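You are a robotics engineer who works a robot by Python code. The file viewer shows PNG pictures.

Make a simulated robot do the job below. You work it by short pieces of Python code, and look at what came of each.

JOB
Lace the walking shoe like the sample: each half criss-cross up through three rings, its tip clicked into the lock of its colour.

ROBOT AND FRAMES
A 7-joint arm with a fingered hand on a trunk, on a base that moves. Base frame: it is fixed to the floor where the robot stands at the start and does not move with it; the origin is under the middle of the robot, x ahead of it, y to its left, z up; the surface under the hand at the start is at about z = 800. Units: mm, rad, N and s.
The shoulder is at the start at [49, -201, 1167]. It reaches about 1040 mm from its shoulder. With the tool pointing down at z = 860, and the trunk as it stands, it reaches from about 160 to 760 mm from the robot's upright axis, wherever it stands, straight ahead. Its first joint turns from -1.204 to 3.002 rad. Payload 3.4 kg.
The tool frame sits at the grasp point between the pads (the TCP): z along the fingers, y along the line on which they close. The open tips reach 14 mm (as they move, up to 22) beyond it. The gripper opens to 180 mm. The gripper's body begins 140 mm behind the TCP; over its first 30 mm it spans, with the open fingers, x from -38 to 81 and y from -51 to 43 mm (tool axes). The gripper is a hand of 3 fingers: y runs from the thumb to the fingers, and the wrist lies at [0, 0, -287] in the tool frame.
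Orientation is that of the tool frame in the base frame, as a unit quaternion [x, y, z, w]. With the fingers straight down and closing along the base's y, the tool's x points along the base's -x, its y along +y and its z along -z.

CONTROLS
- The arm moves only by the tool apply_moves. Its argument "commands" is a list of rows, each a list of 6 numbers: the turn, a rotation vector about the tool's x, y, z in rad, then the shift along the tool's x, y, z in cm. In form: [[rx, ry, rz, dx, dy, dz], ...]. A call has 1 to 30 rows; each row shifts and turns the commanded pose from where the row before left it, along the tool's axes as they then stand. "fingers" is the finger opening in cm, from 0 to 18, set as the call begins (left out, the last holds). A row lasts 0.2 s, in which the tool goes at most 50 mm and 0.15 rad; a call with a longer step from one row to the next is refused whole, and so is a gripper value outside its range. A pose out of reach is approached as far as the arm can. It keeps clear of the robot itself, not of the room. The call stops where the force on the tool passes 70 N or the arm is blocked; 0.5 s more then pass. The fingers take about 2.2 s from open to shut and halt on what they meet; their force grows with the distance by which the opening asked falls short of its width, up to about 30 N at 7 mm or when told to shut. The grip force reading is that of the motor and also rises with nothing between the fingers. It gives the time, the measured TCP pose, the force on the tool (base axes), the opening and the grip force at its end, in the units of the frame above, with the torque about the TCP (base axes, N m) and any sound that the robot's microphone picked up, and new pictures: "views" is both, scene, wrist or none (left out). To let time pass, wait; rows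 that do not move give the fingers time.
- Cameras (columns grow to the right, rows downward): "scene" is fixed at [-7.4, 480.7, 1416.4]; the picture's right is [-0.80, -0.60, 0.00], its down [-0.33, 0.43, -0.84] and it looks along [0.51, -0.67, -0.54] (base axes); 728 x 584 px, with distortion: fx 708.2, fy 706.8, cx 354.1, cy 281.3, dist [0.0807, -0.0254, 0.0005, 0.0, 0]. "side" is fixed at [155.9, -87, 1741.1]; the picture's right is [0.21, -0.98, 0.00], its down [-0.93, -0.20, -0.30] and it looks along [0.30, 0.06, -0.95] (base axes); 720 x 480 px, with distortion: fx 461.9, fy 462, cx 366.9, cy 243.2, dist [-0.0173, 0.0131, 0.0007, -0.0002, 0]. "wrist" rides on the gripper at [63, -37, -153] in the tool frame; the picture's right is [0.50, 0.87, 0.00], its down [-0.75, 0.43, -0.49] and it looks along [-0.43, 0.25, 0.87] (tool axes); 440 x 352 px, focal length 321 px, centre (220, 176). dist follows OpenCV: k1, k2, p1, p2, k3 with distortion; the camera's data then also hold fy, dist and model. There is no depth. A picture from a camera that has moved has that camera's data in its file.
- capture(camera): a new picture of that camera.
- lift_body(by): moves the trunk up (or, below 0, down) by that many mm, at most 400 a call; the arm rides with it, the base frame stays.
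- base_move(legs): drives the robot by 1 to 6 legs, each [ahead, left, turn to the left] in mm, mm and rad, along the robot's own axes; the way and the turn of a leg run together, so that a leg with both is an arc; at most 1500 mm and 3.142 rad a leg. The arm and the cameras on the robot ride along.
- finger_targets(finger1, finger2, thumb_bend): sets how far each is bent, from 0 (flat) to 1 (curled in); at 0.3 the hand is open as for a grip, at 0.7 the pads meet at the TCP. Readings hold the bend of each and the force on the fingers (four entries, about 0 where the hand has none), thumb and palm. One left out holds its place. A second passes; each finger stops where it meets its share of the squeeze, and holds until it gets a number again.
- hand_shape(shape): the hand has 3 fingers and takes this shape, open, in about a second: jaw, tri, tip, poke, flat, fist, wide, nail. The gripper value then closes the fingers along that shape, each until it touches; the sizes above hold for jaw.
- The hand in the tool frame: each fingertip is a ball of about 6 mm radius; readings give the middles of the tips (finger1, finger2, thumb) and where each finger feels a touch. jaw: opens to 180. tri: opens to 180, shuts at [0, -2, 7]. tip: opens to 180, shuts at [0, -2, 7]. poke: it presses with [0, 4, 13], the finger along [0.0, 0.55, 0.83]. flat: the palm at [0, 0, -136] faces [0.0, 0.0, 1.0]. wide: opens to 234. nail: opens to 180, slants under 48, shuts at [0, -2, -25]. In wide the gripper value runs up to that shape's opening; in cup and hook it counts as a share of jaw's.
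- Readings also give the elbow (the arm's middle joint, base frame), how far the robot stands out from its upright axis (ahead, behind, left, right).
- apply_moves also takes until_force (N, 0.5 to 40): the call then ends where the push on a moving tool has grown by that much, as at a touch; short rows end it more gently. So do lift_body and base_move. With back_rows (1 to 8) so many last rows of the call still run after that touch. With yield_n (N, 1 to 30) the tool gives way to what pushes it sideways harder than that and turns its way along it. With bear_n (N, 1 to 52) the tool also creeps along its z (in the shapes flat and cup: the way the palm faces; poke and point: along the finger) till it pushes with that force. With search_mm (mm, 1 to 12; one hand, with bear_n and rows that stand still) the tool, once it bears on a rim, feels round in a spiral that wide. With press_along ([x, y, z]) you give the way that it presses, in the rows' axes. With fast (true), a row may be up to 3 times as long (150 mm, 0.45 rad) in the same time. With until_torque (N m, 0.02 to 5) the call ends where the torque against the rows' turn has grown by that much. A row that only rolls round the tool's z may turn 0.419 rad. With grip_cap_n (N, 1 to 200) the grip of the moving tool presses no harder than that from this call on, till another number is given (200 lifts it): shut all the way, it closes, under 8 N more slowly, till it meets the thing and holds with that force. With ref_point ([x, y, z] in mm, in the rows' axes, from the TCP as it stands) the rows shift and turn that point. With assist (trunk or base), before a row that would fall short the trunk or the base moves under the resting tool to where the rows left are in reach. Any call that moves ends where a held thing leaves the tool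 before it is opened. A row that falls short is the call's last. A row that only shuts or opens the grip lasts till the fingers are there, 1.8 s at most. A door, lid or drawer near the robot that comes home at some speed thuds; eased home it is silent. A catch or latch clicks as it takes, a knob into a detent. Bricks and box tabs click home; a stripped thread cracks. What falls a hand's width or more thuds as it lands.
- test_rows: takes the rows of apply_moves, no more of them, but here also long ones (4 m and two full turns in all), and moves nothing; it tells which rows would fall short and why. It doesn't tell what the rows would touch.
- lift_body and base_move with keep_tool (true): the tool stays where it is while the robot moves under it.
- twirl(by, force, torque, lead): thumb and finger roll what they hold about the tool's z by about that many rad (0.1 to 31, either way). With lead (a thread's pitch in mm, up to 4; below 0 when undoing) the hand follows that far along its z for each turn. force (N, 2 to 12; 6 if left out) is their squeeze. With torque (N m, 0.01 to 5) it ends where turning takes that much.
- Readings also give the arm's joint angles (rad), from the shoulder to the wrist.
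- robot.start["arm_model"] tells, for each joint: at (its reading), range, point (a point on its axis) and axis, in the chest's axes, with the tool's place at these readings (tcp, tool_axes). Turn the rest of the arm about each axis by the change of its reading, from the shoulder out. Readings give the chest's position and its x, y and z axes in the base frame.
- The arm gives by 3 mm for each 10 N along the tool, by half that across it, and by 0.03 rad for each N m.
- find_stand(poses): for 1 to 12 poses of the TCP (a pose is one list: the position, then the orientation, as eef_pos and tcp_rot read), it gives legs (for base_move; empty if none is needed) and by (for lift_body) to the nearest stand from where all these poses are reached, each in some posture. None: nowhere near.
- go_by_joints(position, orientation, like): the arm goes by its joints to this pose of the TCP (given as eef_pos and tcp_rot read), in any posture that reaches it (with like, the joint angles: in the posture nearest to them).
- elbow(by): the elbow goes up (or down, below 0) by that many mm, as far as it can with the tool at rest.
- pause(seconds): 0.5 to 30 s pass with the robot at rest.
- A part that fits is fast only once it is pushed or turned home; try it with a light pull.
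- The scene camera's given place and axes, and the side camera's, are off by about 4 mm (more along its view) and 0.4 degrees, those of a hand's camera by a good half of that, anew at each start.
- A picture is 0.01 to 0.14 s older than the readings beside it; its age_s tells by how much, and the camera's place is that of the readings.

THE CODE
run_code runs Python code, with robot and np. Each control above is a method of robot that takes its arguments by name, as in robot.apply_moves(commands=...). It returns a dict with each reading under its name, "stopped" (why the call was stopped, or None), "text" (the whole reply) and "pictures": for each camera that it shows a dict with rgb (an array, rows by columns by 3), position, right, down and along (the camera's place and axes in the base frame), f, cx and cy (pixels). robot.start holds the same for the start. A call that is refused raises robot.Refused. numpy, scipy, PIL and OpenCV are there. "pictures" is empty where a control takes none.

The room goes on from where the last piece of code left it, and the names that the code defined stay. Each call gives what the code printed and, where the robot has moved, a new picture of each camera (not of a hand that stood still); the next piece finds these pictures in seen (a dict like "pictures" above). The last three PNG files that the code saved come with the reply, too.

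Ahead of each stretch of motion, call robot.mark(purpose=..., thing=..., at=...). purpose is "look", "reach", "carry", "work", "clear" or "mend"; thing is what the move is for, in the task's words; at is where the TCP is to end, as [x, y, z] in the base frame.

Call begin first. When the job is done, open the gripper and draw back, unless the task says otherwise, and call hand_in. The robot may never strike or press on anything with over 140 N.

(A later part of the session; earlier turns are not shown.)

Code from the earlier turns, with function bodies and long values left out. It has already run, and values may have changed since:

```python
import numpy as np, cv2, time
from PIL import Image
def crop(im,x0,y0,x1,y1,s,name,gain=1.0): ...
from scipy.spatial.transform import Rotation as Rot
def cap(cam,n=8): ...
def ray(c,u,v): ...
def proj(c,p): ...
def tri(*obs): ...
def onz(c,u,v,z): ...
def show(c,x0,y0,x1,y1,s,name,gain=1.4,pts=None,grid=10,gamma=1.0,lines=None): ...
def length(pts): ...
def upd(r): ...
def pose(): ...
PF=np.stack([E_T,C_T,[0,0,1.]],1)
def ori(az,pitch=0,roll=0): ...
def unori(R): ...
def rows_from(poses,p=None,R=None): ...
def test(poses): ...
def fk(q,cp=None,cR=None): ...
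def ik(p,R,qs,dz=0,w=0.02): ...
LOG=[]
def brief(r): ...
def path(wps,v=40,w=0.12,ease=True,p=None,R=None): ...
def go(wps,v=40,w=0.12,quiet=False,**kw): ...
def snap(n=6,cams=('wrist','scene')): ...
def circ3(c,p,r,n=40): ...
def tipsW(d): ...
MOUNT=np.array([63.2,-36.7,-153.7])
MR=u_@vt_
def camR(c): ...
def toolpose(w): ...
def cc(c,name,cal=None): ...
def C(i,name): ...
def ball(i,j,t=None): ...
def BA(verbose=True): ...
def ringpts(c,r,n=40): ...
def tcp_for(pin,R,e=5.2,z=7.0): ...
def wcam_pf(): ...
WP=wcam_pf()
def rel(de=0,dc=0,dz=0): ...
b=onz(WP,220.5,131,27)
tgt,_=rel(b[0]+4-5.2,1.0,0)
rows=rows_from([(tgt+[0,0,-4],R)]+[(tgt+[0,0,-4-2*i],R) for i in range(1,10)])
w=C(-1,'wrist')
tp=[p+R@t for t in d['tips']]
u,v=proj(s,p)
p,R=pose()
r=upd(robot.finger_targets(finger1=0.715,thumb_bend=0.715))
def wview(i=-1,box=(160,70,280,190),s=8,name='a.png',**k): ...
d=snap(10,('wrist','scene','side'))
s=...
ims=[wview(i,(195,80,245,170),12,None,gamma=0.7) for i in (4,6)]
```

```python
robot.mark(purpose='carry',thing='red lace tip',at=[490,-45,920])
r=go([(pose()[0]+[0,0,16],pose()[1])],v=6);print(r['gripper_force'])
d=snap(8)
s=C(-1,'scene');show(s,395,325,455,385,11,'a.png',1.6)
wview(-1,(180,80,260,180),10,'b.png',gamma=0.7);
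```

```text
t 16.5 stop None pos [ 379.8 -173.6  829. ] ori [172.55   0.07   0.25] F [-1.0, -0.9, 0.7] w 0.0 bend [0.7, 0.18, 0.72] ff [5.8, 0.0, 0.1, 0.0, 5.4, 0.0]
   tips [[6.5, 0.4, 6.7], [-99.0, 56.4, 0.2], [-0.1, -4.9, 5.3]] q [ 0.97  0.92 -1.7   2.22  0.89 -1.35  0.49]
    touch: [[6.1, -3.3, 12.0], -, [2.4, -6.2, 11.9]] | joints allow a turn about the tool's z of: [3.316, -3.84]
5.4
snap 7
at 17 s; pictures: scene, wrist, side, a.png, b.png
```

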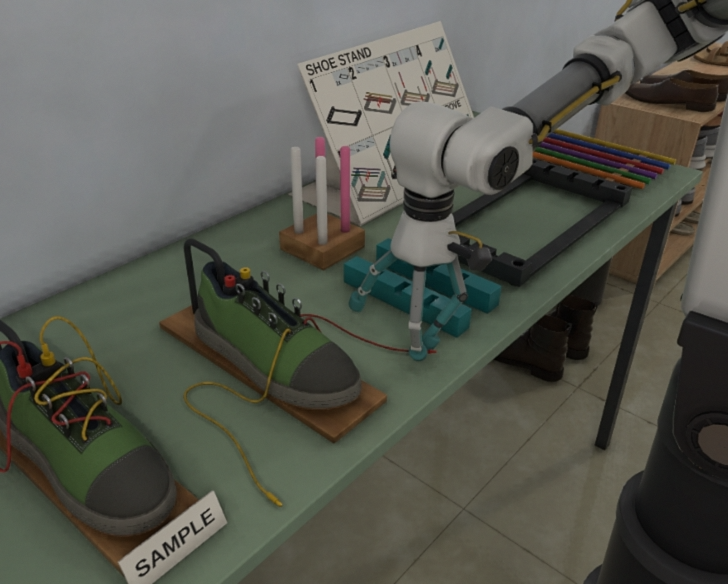

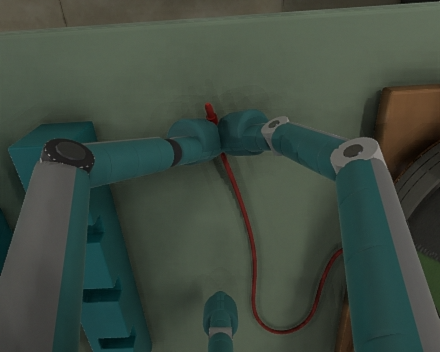

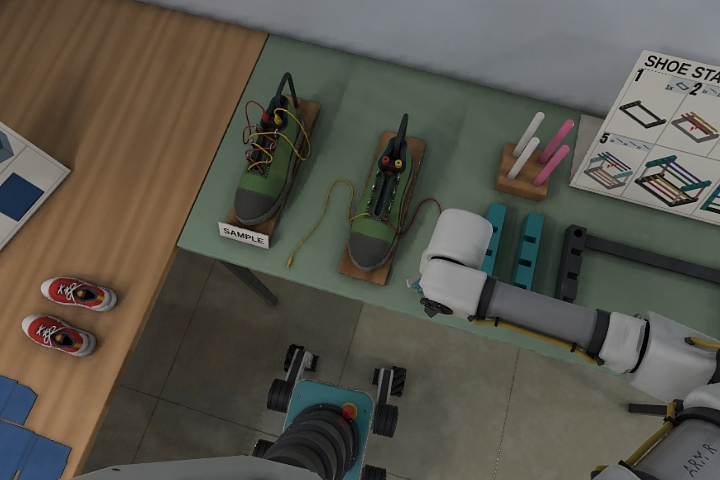

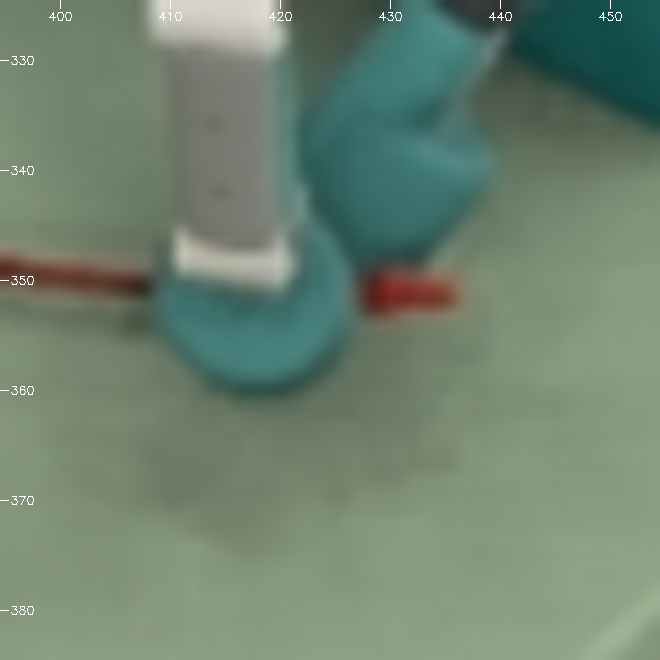

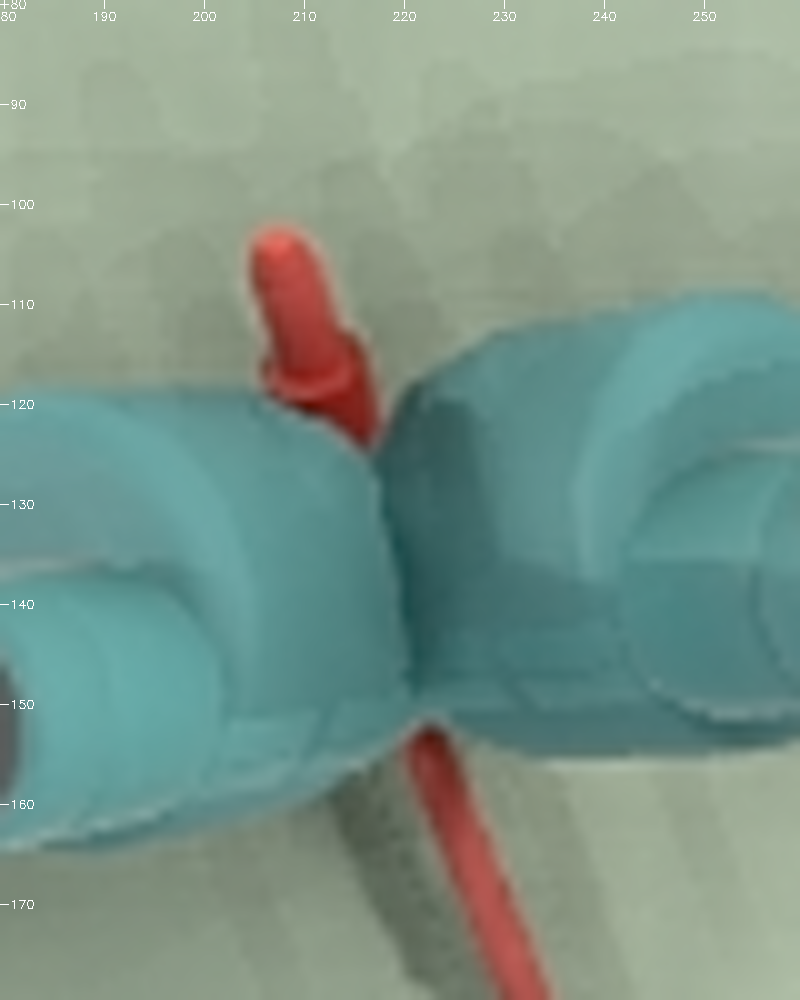

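```python
def fused(i=-1):
    d=LOG[i];p1,R1=d['pose'];p2,R2=toolpose(d['wrist'])
    return (p1+p2)/2,R1@Rot.from_rotvec(Rot.from_matrix(R1.T@R2).as_rotvec()/2).as_matrix()
def WC(i=-1,pR=None):
    p,R=pR or fused(i);M=R@MR
    c=dict(LOG[i]['wrist']);c.update(position=p+R@MOUNT,right=M[:,0],down=M[:,1],along=M[:,2]);return cc(c,'wrist')
def topf(x,i=-1):
    p,R=fused(i);return (np.array(x)-p)@R@PF
for i,a,b in [(4,(219.3,97.3),(432.8,366.2)),(4,(219.3,111.5),(427.8,363.2)),(6,(222.3,104.5),(431,362.8)),(6,(222,118.5),(424.8,361.3)),(7,(207.3,102.3),(436.2,351.5)),(7,(211.3,116.5),(428.5,351.3))]:
    x,e=tri((WC(i),*a),(C(i,'scene'),*b));print(i,x,e,topf(x,i))
for i in (4,6,7): print(LOG[i]['tips']@PF, fused(i)[0])
print(np.array([[4.2,-0.2,11.0],[3.3,-3.3,11.3],[6.1,-3.3,12.0],[2.4,-6.2,11.9]])@PF)
```

```text
4 [ 353.28 -170.96  800.53] [0.1, 0.1] [26.53  0.28 13.96]
4 [ 361.36 -171.87  800.8 ] [0.4, 0.4] [18.4   0.43 13.69]
6 [ 354.8  -167.76  807.84] [0.2, 0.2] [25.02  1.77  6.57]
6 [ 364.25 -168.83  804.48] [0.6, 0.6] [15.52  1.95  9.94]
7 [ 353.17 -176.13  822.82] [0.4, 0.4] [26.65 -5.95  5.65]
7 [ 363.45 -175.32  818.1 ] [0.5, 0.5] [16.56 -3.79 10.36]
[[   8.17   13.84    6.7 ]
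 [-113.94   -0.66    0.2 ]
 [   8.61  -14.31    8.3 ]] [ 379.55 -174.64  814.51]
[[   0.8     6.01    6.8 ]
 [-113.94   -0.66    0.2 ]
 [   1.23   -2.52    5.7 ]] [ 379.37 -172.75  814.45]
[[   5.43    3.6     6.7 ]
 [-113.94   -0.66    0.2 ]
 [   2.36   -4.29    5.3 ]] [ 380.37 -173.67  828.46]
[[ 3.74  1.93 11.  ]
 [ 4.51 -1.21 11.3 ]
 [ 6.93  0.19 12.  ]
 [ 5.18 -4.17 11.9 ]]
at 17 s; pictures: none, as the robot has not moved
```

```python
robot.mark(purpose='mend',thing='red lace tip',at=[380,-174,812])
p,R=pose()
r=go([(p+[0,0,-13],R)],v=7)
r=upd(robot.finger_targets(finger1=0.66,thumb_bend=0.66));brief(r)
r=upd(robot.apply_moves(commands=[[0,0,0,0,0,0.1]]*8,until_force=4));brief(r)
r=upd(robot.apply_moves(commands=[[0,0,0,0,0,0.1],[0]*6,[0]*6,[0]*6]));brief(r)
d=snap(6)
print(fused()[0])
wview();
```

```text
t 17.5 stop None pos [ 380.4 -174.5  815.8] ori [172.55   0.18   0.27] F [0.2, -0.4, -0.4] w 0.0 bend [0.7, 0.18, 0.72] ff [5.9, 0.0, 0.0, 0.0, 5.4, 0.0]
   tips [[6.5, 0.4, 6.7], [-99.0, 56.4, 0.2], [-0.1, -4.9, 5.3]] q [ 0.95  0.91 -1.7   2.19  0.87 -1.33  0.48]
    touch: [[5.6, -2.9, 11.9], -, [3.3, -6.0, 12.4]] | joints allow a turn about the tool's z of: [3.84, -3.84]
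t 18.6 stop None pos [ 380.2 -174.3  815.5] ori [172.55   0.18   0.27] F [-0.5, -0.1, 0.0] w 11.6 bend [0.66, 0.18, 0.66] ff [0.0, 0.1, 0.0, 0.0, 0.0, 0.0]
   tips [[13.1, 7.5, 7.5], [-99.0, 56.4, 0.2], [-0.1, -15.6, 8.0]] q [ 0.95  0.91 -1.7   2.19  0.87 -1.33  0.48]
    mean force: [0.21, 0.3, 0.07]
t 20.4 stop stopped in row 6: the force on the tool changed by as much as was asked; the commanded pose now lies on the row's line, as far along as the tool got pos [ 377.9 -174.8  815.1] ori [172.55   0.07   0.25] F [-1.3, 0.0, 3.3] w 12.3 bend [0.66, 0.18, 0.66] ff [2.3, 0.0, 0.0, 0.1, 1.1, 0.0]
   tips [[13.0, 6.8, 7.2], [-99.0, 56.4, 0.2], [-0.3, -16.4, 8.3]] q [ 0.95  0.91 -1.7   2.19  0.87 -1.32  0.48]
    touch: [[11.9, 7.5, 15.0], -, [-0.1, -18.6, 15.0]] | joints allow a turn about the tool's z of: [3.84, -3.84] | stopped in row 6: the force on the tool changed by as much as was asked; the commanded pose now lies on the row's line, as far along as the tool got
t 21.2 stop stopped in row 2: the held thing left the tool; the commanded pose is now the measured one pos [ 380.  -175.5  815.4] ori [172.55   0.07   0.25] F [0.3, 0.4, 1.1] w 10.9 bend [0.66, 0.18, 0.66] ff [1.9, 0.1, 0.1, 0.0, 0.0, 0.0]
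   tips [[13.7, 6.1, 8.5], [-99.0, 56.4, 0.2], [0.1, -15.1, 6.4]] q [ 0.94  0.91 -1.7   2.19  0.87 -1.32  0.48]
    touch: [[12.9, 7.1, 14.9], -, -] | joints allow a turn about the tool's z of: [3.84, -3.84] | stopped in row 2: the held thing left the tool; the commanded pose is now the measured one
snap 8
[ 379.64 -174.89  815.6 ]
at 21 s; pictures: scene, wrist, side, a.png
```

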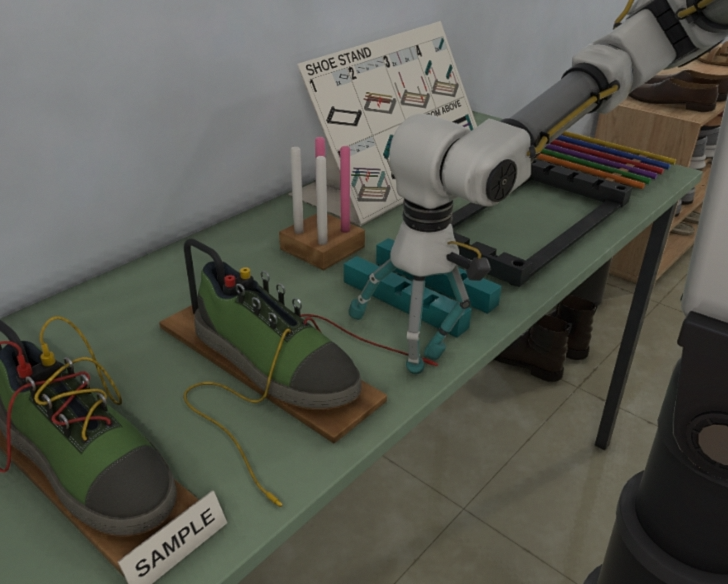

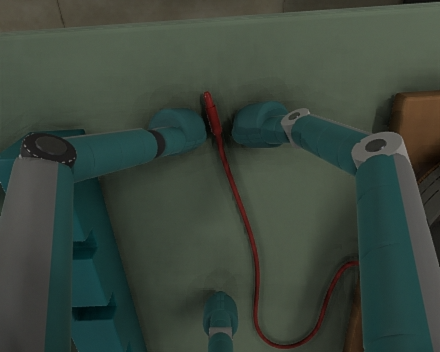

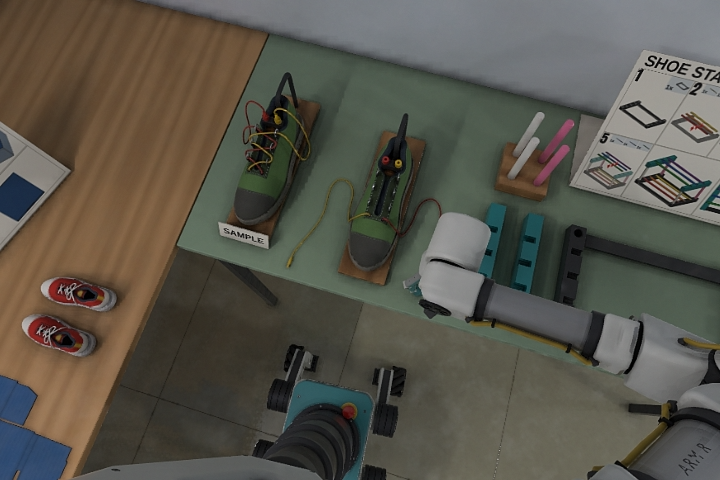

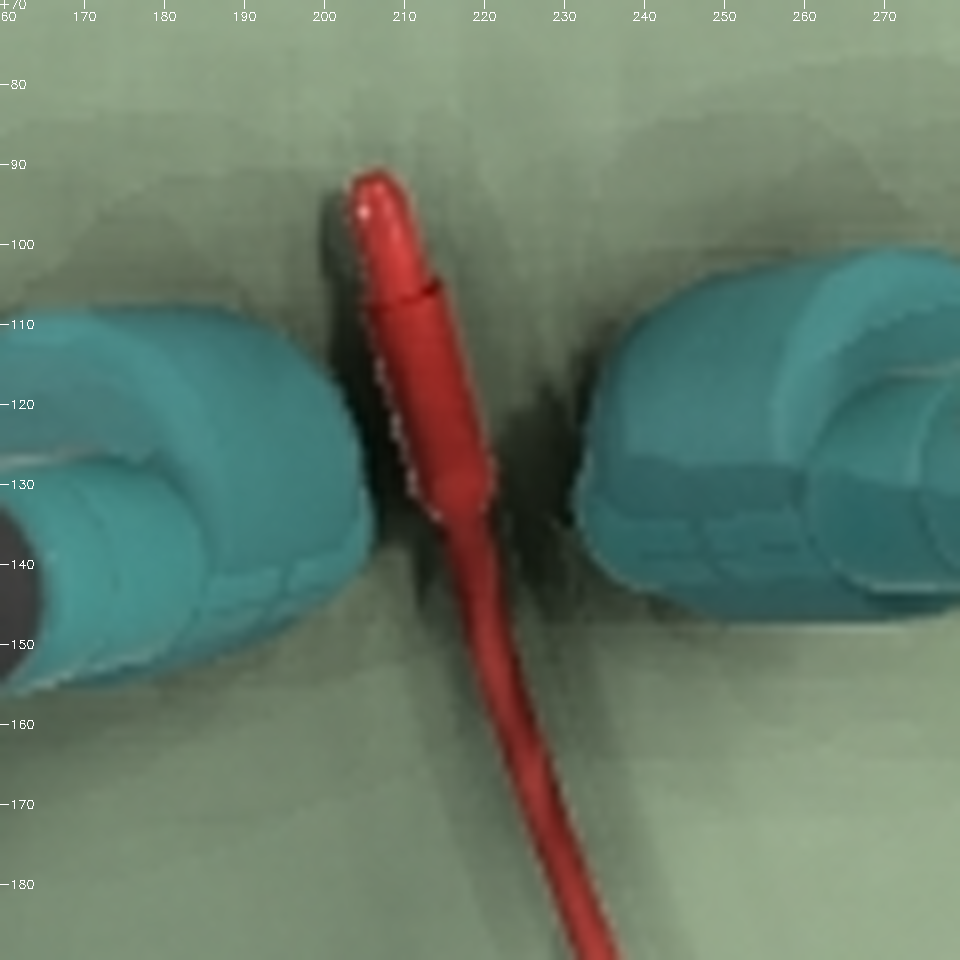

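```python
nose=onz(WP,206.3,91,12.3);back=onz(WP,217.5,134,12.3);print(nose,back)
p,R=pose();M=R@PF
nw=p+M@nose;bw=p+M@back;dr=nw-bw;dr[2]=0;dr/=np.linalg.norm(dr)
Rg=ori(np.degrees(np.arctan2(dr[1],dr[0])));pin=nw-20.3*dr;pin[2]=807.6
t=tcp_for(pin,Rg,4.5);print(t,unori(Rg))
r=upd(robot.apply_moves(commands=rows_from([(p+[0,0,2.5],R),((p+t)/2+[0,0,3],ori((unori(R)[0]+unori(Rg)[0])/2)),(t+[0,0,3],Rg),(t+[0,0,1],Rg),(t,Rg),(t,Rg)])));brief(r)
d=snap(4);a=wview(name=None,box=(180,80,260,180))
print(fused()[0])
Image.fromarray(a).save('a.png')
```

```text
[30.24 -6.44 12.3 ] [ 6.28 -0.74 12.3 ]
[ 373.85 -175.46  814.6 ] [185.92  -0.     0.  ]
t 22.6 stop None pos [ 373.  -176.2  814.8] ori [185.76   0.04   0.25] F [-0.7, 0.2, 1.0] w 11.9 bend [0.66, 0.18, 0.66] ff [0.0, 0.0, 0.0, 0.1, 0.8, 0.0]
   tips [[14.0, 8.9, 7.3], [-99.0, 56.4, 0.2], [0.1, -15.1, 6.4]] q [ 0.96  0.92 -1.74  2.2   0.86 -1.31  0.27]
    touch: [-, -, [0.1, -17.3, 15.1]] | joints allow a turn about the tool's z of: [4.014, -3.491]
snap 9
[ 373.46 -176.46  814.6 ]
at 23 s; pictures: scene, wrist, side, a.png
```

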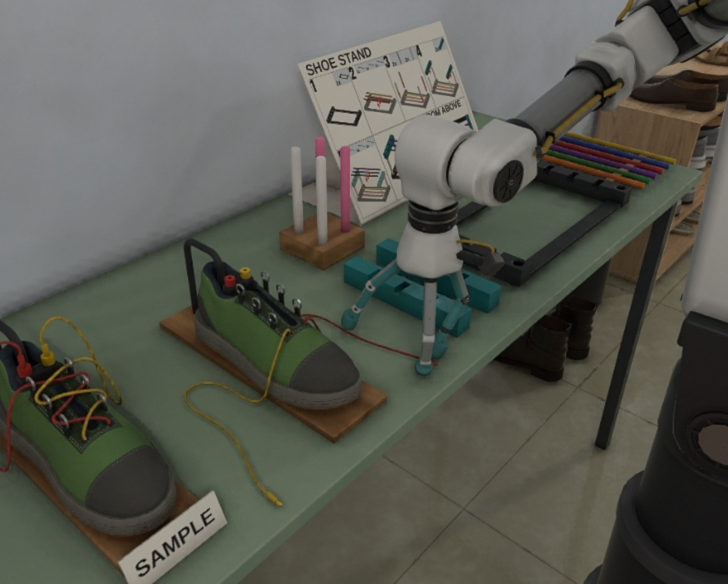

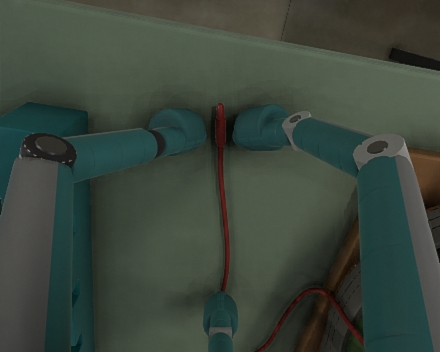

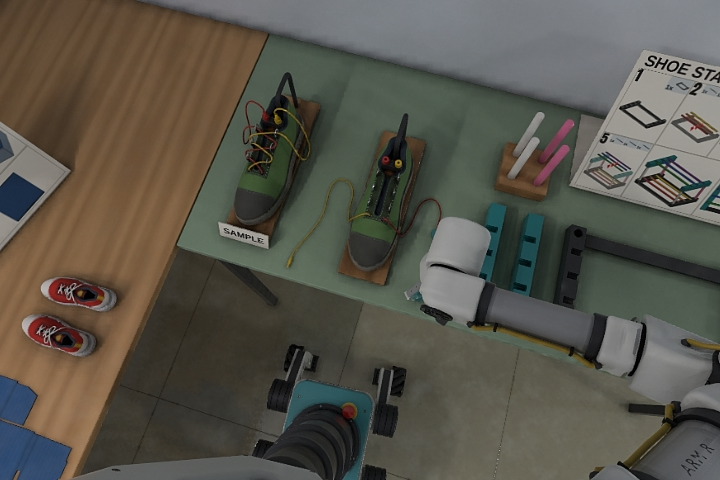

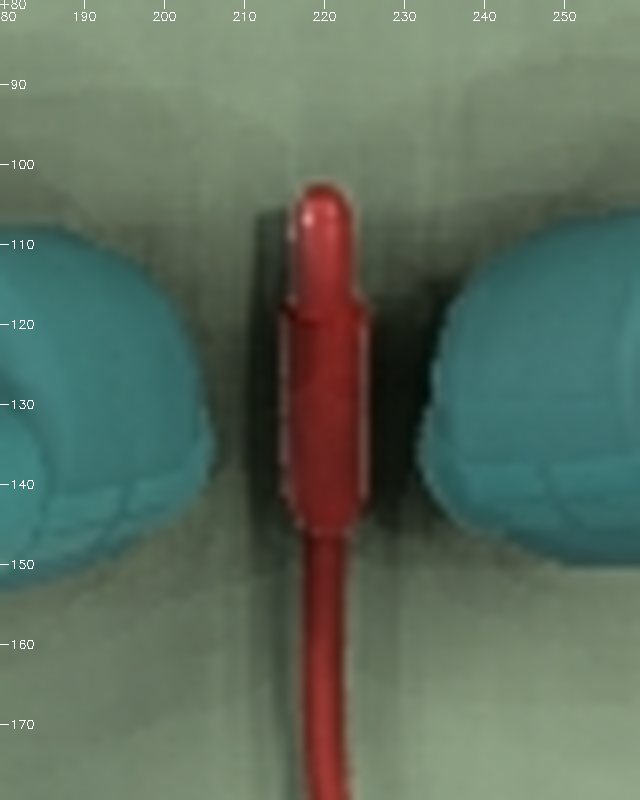

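```python
r=upd(robot.finger_targets(finger1=0.70,thumb_bend=0.70));brief(r);print(np.array(r['fingertips'])@PF)
d=snap(6)
a=wview(name=None,box=(180,80,260,180),s=7)
s=C(-1,'scene');b=show(s,395,325,465,395,10,None,1.6)
Image.fromarray(np.hstack([a,b])).save('a.png')
```

```text
t 23.9 stop None pos [ 373.  -175.7  815. ] ori [185.76  -0.04   0.11] F [-0.8, 0.8, 1.3] w 0.0 bend [0.7, 0.18, 0.69] ff [1.9, 0.0, 0.1, 0.0, 1.4, 0.1]
   tips [[6.3, 3.4, 6.8], [-99.0, 56.4, 0.2], [0.9, -6.1, 6.2]] q [ 0.96  0.92 -1.73  2.2   0.87 -1.31  0.27]
    mean force: [-1.11, 0.33, 3.17] | touch: [[4.6, -0.2, 11.3], -, [1.8, -3.7, 9.4]]
[[   3.76    6.09    6.8 ]
 [-113.94   -0.66    0.2 ]
 [   3.83   -4.83    6.2 ]]
snap 10
at 24 s; pictures: scene, wrist, side, a.png
```

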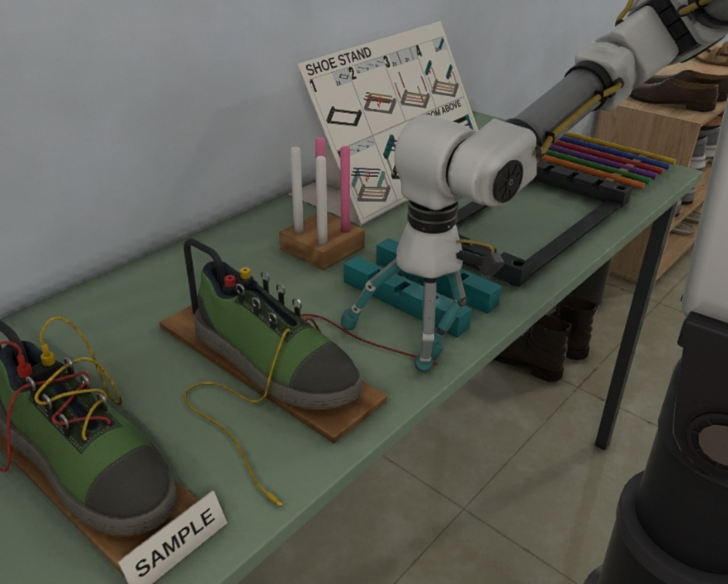

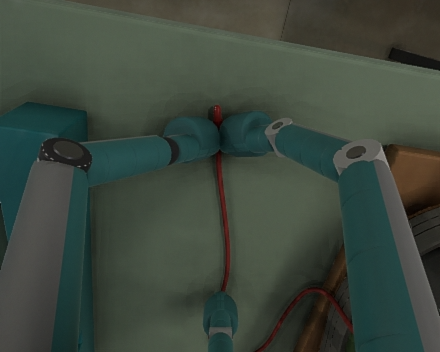

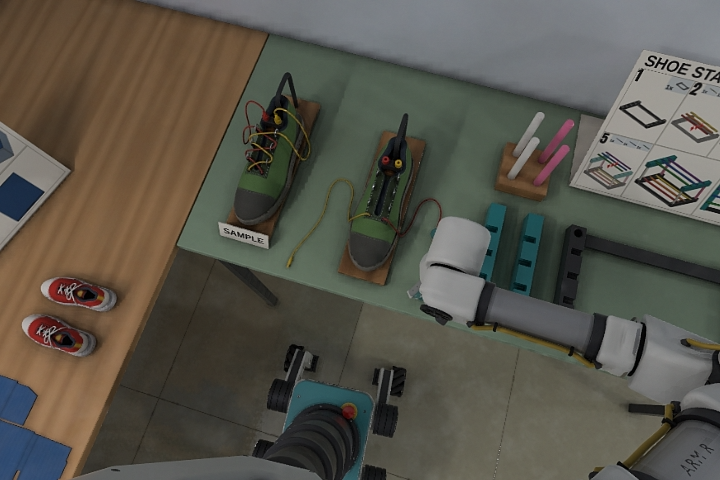

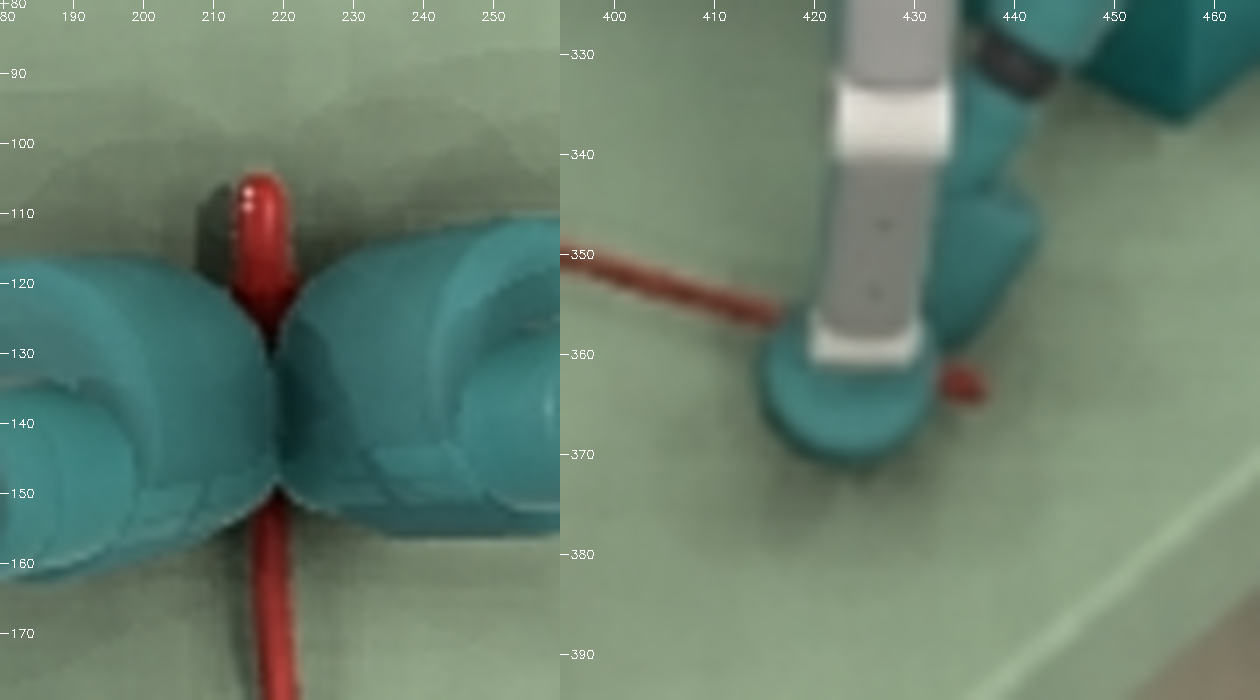

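```python
robot.mark(purpose='carry',thing='red lace tip',at=[490,-45,920])
p,R=pose()
r=go([(p+[0,0,20],R)],v=7);print(np.array(r['fingertips'])@PF)
d=snap(8)
a=wview(name=None,box=(180,80,260,180),s=7)
s=C(-1,'scene');b=show(s,395,315,465,385,10,None,1.6)
Image.fromarray(np.hstack([a,b])).save('a.png')
```

```text
t 25.2 stop stopped in row 4: the held thing left the tool; the commanded pose is now the measured one pos [ 374.1 -175.3  822. ] ori [185.65  -0.18   0.18] F [0.0, 0.2, 0.0] w 0.0 bend [0.7, 0.18, 0.7] ff [0.1, 0.1, 0.0, 0.1, 0.0, 0.0]
   tips [[6.3, 4.0, 7.5], [-99.0, 56.4, 0.2], [0.1, -6.2, 6.8]] q [ 0.97  0.93 -1.72  2.22  0.88 -1.32  0.27]
    joints allow a turn about the tool's z of: [3.665, -3.491] | stopped in row 4: the held thing left the tool; the commanded pose is now the measured one
[[   3.46    6.61    7.5 ]
 [-113.94   -0.66    0.2 ]
 [   3.19   -5.32    6.8 ]]
snap 11
at 25 s; pictures: scene, wrist, side, a.png
```

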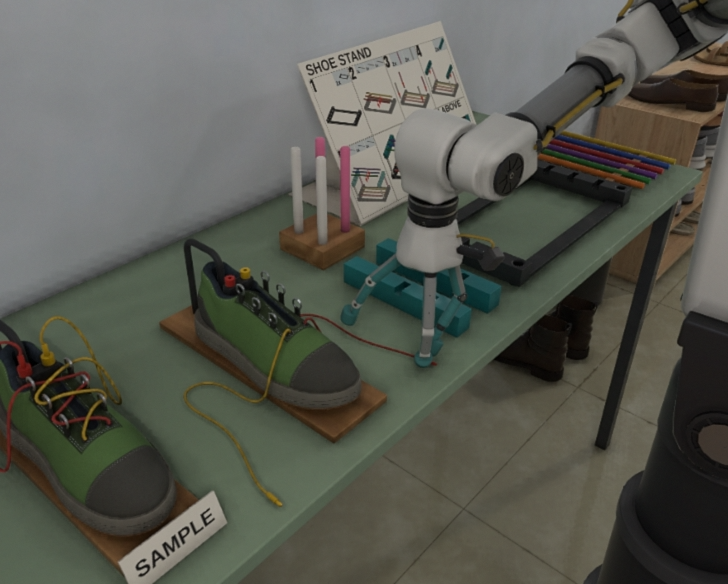

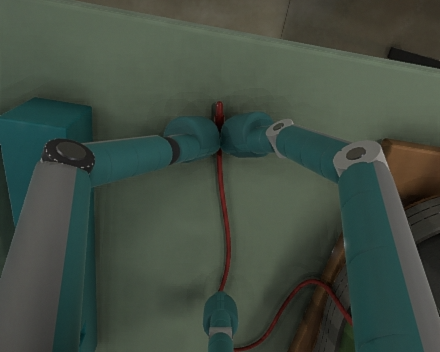

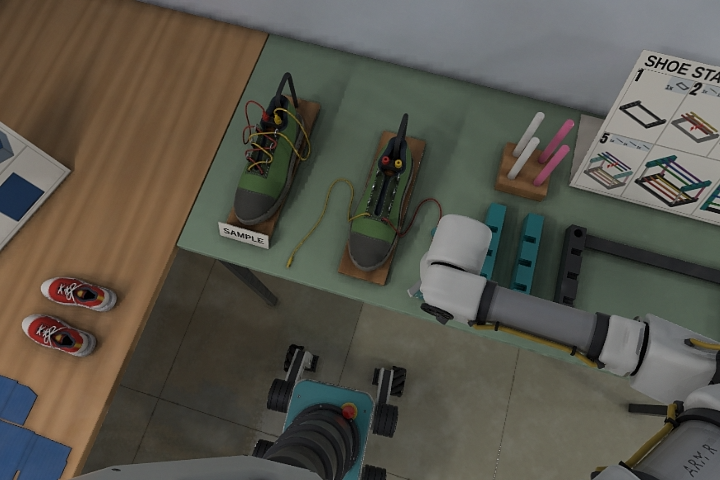

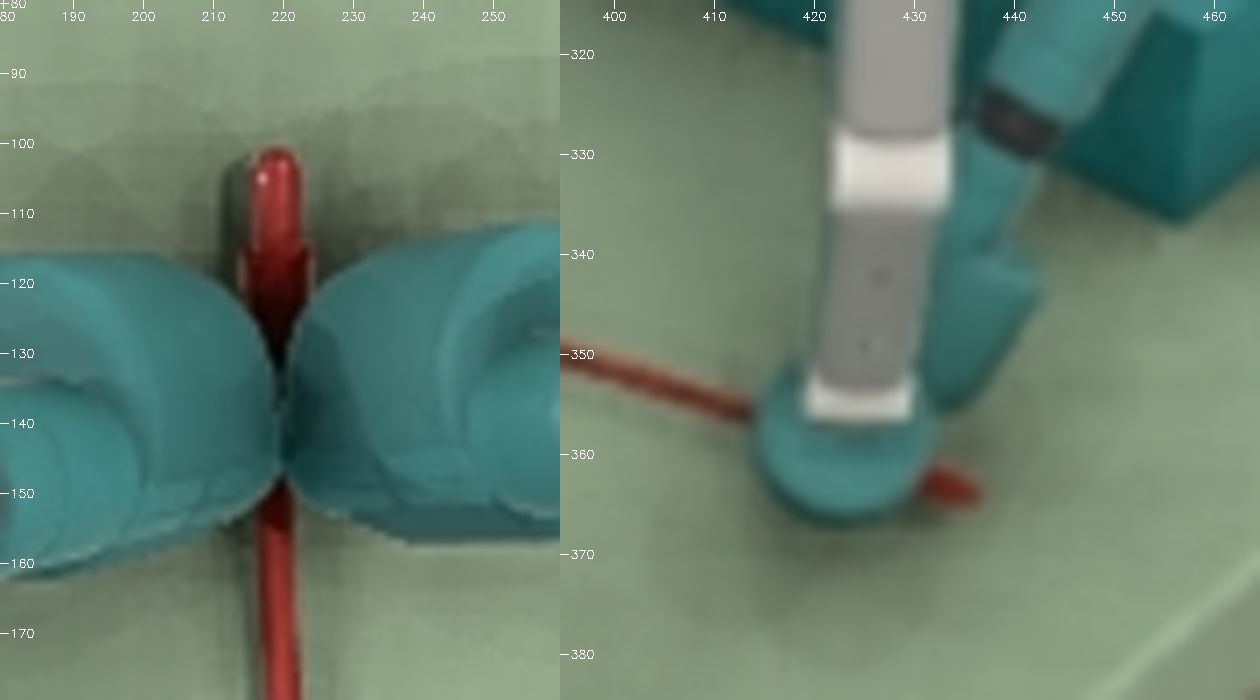

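```python
robot.mark(purpose='mend',thing='red lace tip',at=[374,-175,815])
p,R=pose();zt=fused()[0][2]-803
nose=onz(WP,219.2,100.6,zt);print(zt,nose)
r=upd(robot.finger_targets(finger1=0.665,thumb_bend=0.665))
t,_=rel(nose[0]-25.3,nose[1]-0.2,0);t[2]=p[2]-(fused()[0][2]-814.8)
r=upd(robot.apply_moves(commands=rows_from([(t+[0,0,3],R),(t+[0,0,1],R),(t,R),(t,R)])));brief(r)
d=snap(3);a=wview(name=None,box=(180,80,260,180),s=7)
r=upd(robot.finger_targets(finger1=0.714,thumb_bend=0.714));brief(r);print(np.array(r['fingertips'])@PF)
d=snap(3);b=wview(name=None,box=(180,80,260,180),s=7)
Image.fromarray(np.hstack([a,b])).save('a.png')
```

```text
19.302968917030057 [23.11  0.25 19.3 ]
t 27.3 stop None pos [ 375.7 -173.8  814.6] ori [185.65  -0.18   0.18] F [0.2, -0.5, 0.6] w 11.6 bend [0.66, 0.18, 0.66] ff [0.8, 0.0, 0.0, 0.0, 0.1, 0.0]
   tips [[13.3, 8.1, 8.2], [-99.0, 56.4, 0.2], [-0.2, -16.2, 6.5]] q [ 0.96  0.92 -1.73  2.2   0.87 -1.31  0.26]
    touch: [[13.2, 7.9, 15.5], -, -] | joints allow a turn about the tool's z of: [4.014, -3.491]
snap 12
t 28.6 stop None pos [ 375.7 -174.2  814.9] ori [185.65  -0.07   0.22] F [-0.5, 0.1, 1.6] w 0.2 bend [0.69, 0.18, 0.71] ff [1.5, 0.0, 0.0, 0.0, 2.2, 0.0]
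   tips [[6.6, 4.8, 7.3], [-99.0, 56.4, 0.2], [0.4, -2.1, 6.4]] q [ 0.96  0.92 -1.73  2.2   0.87 -1.31  0.26]
    mean force: [0.17, -0.29, 0.7] | touch: [[3.9, 2.1, 10.1], -, [2.2, -0.4, 11.2]]
[[   3.32    7.46    7.3 ]
 [-113.94   -0.66    0.2 ]
 [   1.4    -1.62    6.4 ]]
snap 13
at 29 s; pictures: scene, wrist, side, a.png
```

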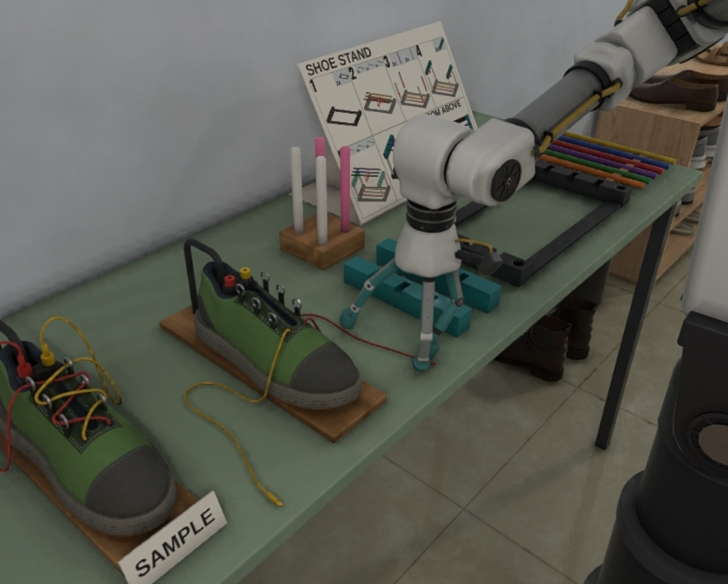

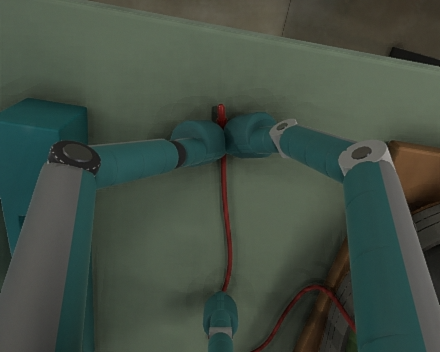

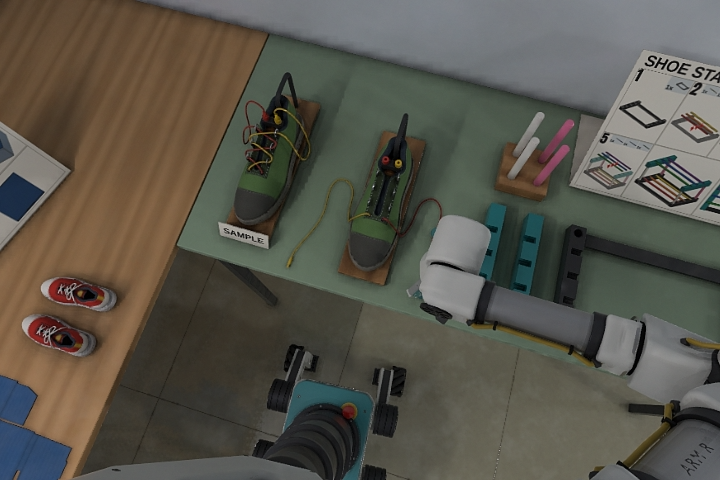

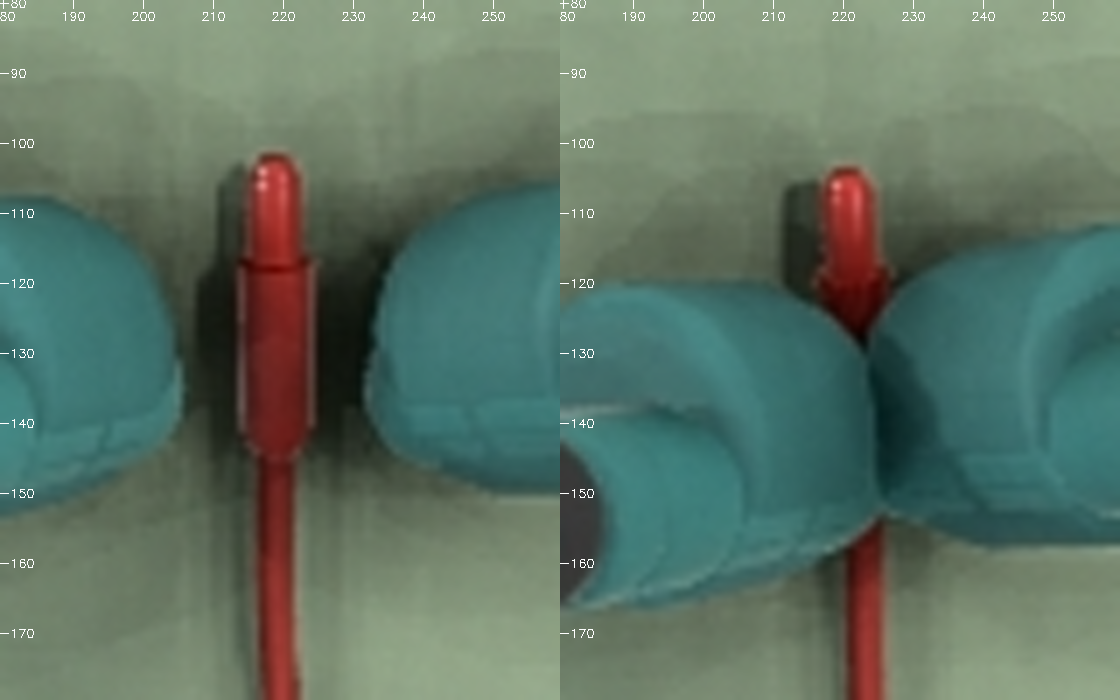

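```python
r=upd(robot.finger_targets(finger1=0.714,thumb_bend=0.714));brief(r);print(np.array(r['fingertips'])@PF)
d=snap(3);b=wview(box=(180,80,260,180),s=7)
```

```text
t 30.0 stop None pos [ 374.8 -175.6  816.1] ori [185.65  -0.07   0.22] F [-1.1, -2.6, 2.8] w 0.2 bend [0.7, 0.18, 0.7] ff [3.3, 0.0, 0.0, 0.0, 6.3, 0.0]
   tips [[3.5, 5.2, 5.8], [-99.0, 56.4, 0.2], [0.5, -2.4, 7.3]] q [ 0.96  0.92 -1.73  2.2   0.87 -1.31  0.26]
    mean force: [-0.34, -0.21, 2.01] | touch: [[4.7, 1.0, 12.0], -, [2.7, -2.1, 11.1]]
[[   0.43    6.25    5.8 ]
 [-113.94   -0.66    0.2 ]
 [   1.63   -1.83    7.3 ]]
snap 14
at 30 s; pictures: scene, wrist, side, a.png
```

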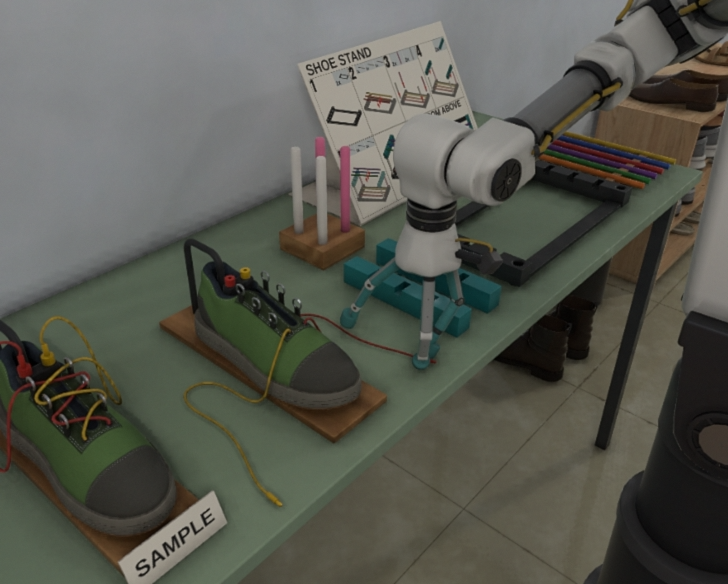

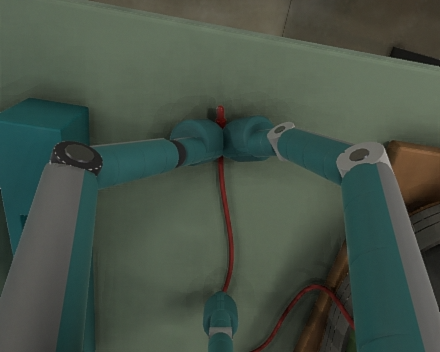

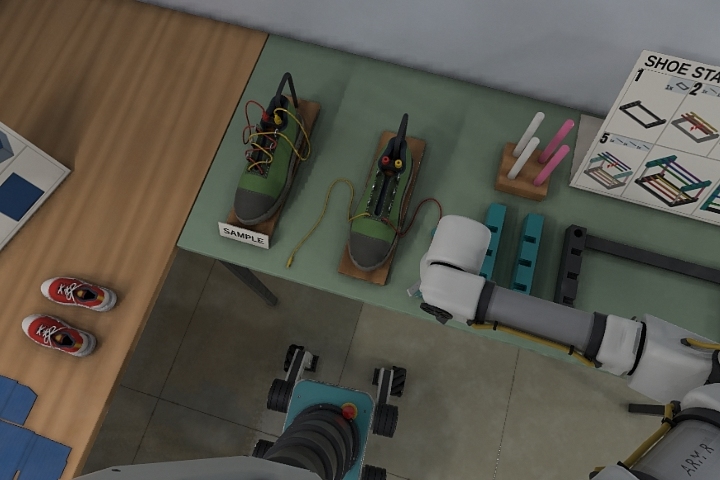

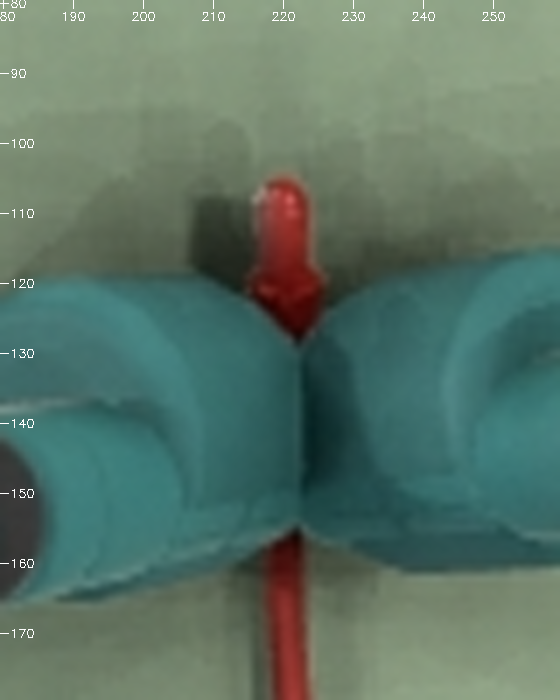

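```python
robot.mark(purpose='carry',thing='red lace tip',at=[490,-45,920])
p,R=pose()
r=upd(robot.apply_moves(commands=rows_from([(p+[0,0,z],R) for z in (3,9,18,30,42,50)])));brief(r);print(np.array(r['fingertips'])@PF)
d=snap(6)
def both(i=-1,name='a.png',wb=(180,80,260,180),off=(0,0),third=False):
    a=wview(i,name=None,box=wb,s=700/(wb[3]-wb[1]))
    p,R=fused(i);s=C(i,'scene');u,v=proj(s,p+R@PF@np.array([10,0,10]));u=int(u)+off[0];v=int(v)+off[1]
    b=show(s,u-35,v-35,u+35,v+35,10,None,1.6)
    h=min(len(a),len(b));Image.fromarray(np.hstack([a[:h],b[:h]])).save(name)
both()
```

```text
t 31.7 stop None pos [ 375.8 -173.8  864.9] ori [185.65  -0.07   0.22] F [0.4, -0.2, 0.5] w 0.2 bend [0.7, 0.18, 0.71] ff [4.3, 0.0, 0.0, 0.0, 6.1, 0.0]
   tips [[4.7, 3.6, 6.0], [-99.0, 56.4, 0.2], [-0.2, -4.7, 5.9]] q [ 1.02  0.95 -1.68  2.29  0.95 -1.39  0.27]
    touch: [[5.2, 0.7, 11.6], -, [3.3, -2.1, 13.0]] | joints allow a turn about the tool's z of: [3.316, -3.491]
[[   2.27    5.47    6.  ]
 [-113.94   -0.66    0.2 ]
 [   2.18   -4.17    5.9 ]]
snap 15
at 32 s; pictures: scene, wrist, side, a.png
```

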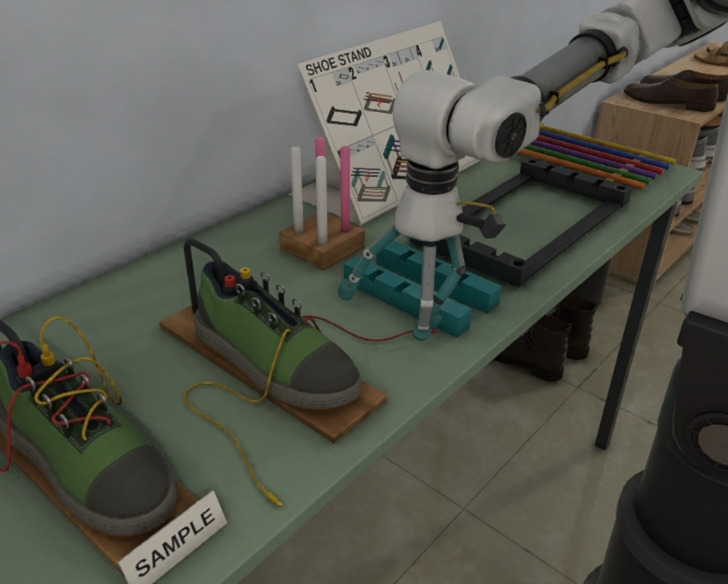

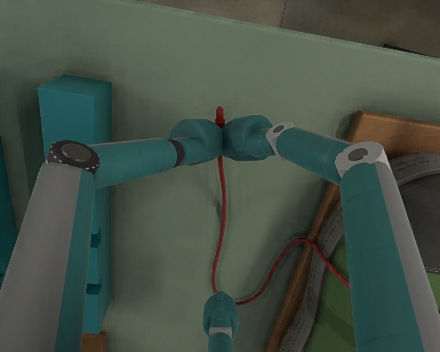

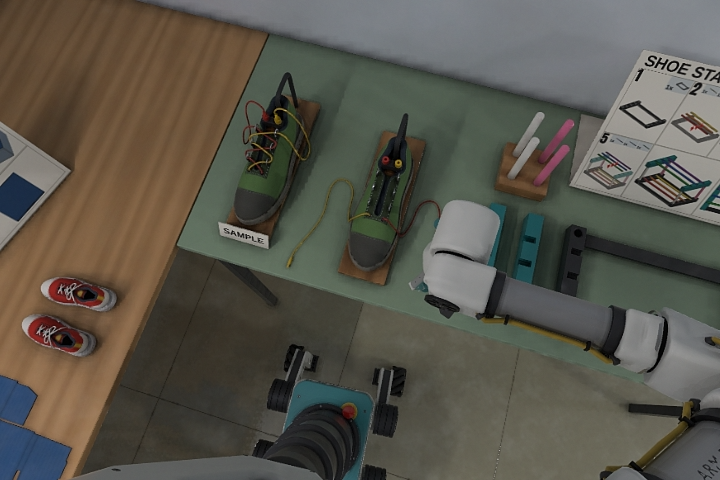

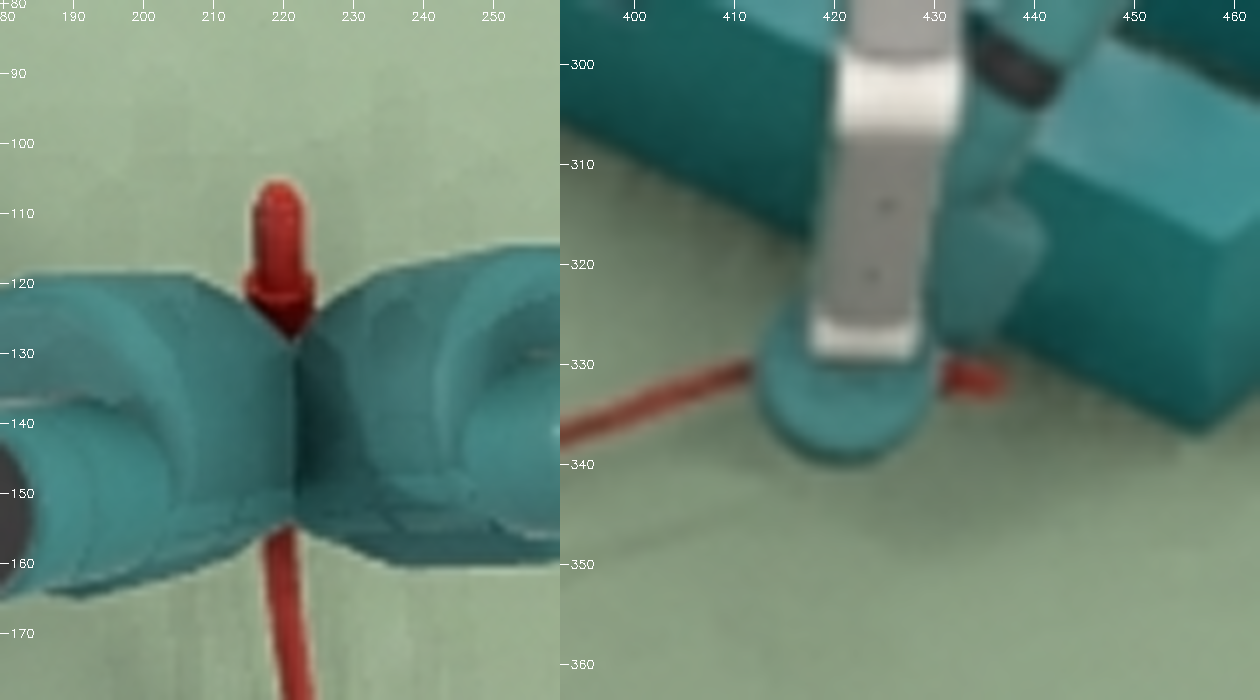

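```python
wps=[((395,-155,925),ori(165,2)),((430,-110,975),ori(115,10)),((455,-58,985),ori(66,18))]
test(wps)
r=go(wps,v=30,w=0.13)
d=snap(8,('wrist','scene','side'))
both()
show(d['scene'],200,200,440,420,4,'b.png',1.5,grid=20);
```

```text
every row is in reach
fingertips at the last pose, as now bent (base frame): [[460.0, -61.0, 979.0], [411.0, -158.0, 1020.0], [452.0, -57.0, 978.0]]
t 35.8 stop None pos [455.3 -59.  985.4] ori [66.32 17.76  0.  ] F [-0.3, 0.0, 1.3] w 0.2 bend [0.7, 0.18, 0.71] ff [4.5, 0.0, 0.0, 0.0, 5.5, 0.1]
   tips [[4.7, 3.6, 6.0], [-99.0, 56.4, 0.2], [-0.2, -4.7, 5.9]] q [ 1.43  0.41 -1.69  1.94  1.5  -1.75  2.49]
    touch: [[6.0, -0.1, 12.4], -, [3.6, -2.7, 11.7]] | joints allow a turn about the tool's z of: [0.524, -5.411]
snap 16
at 36 s; pictures: scene, wrist, side, a.png, b.png
```

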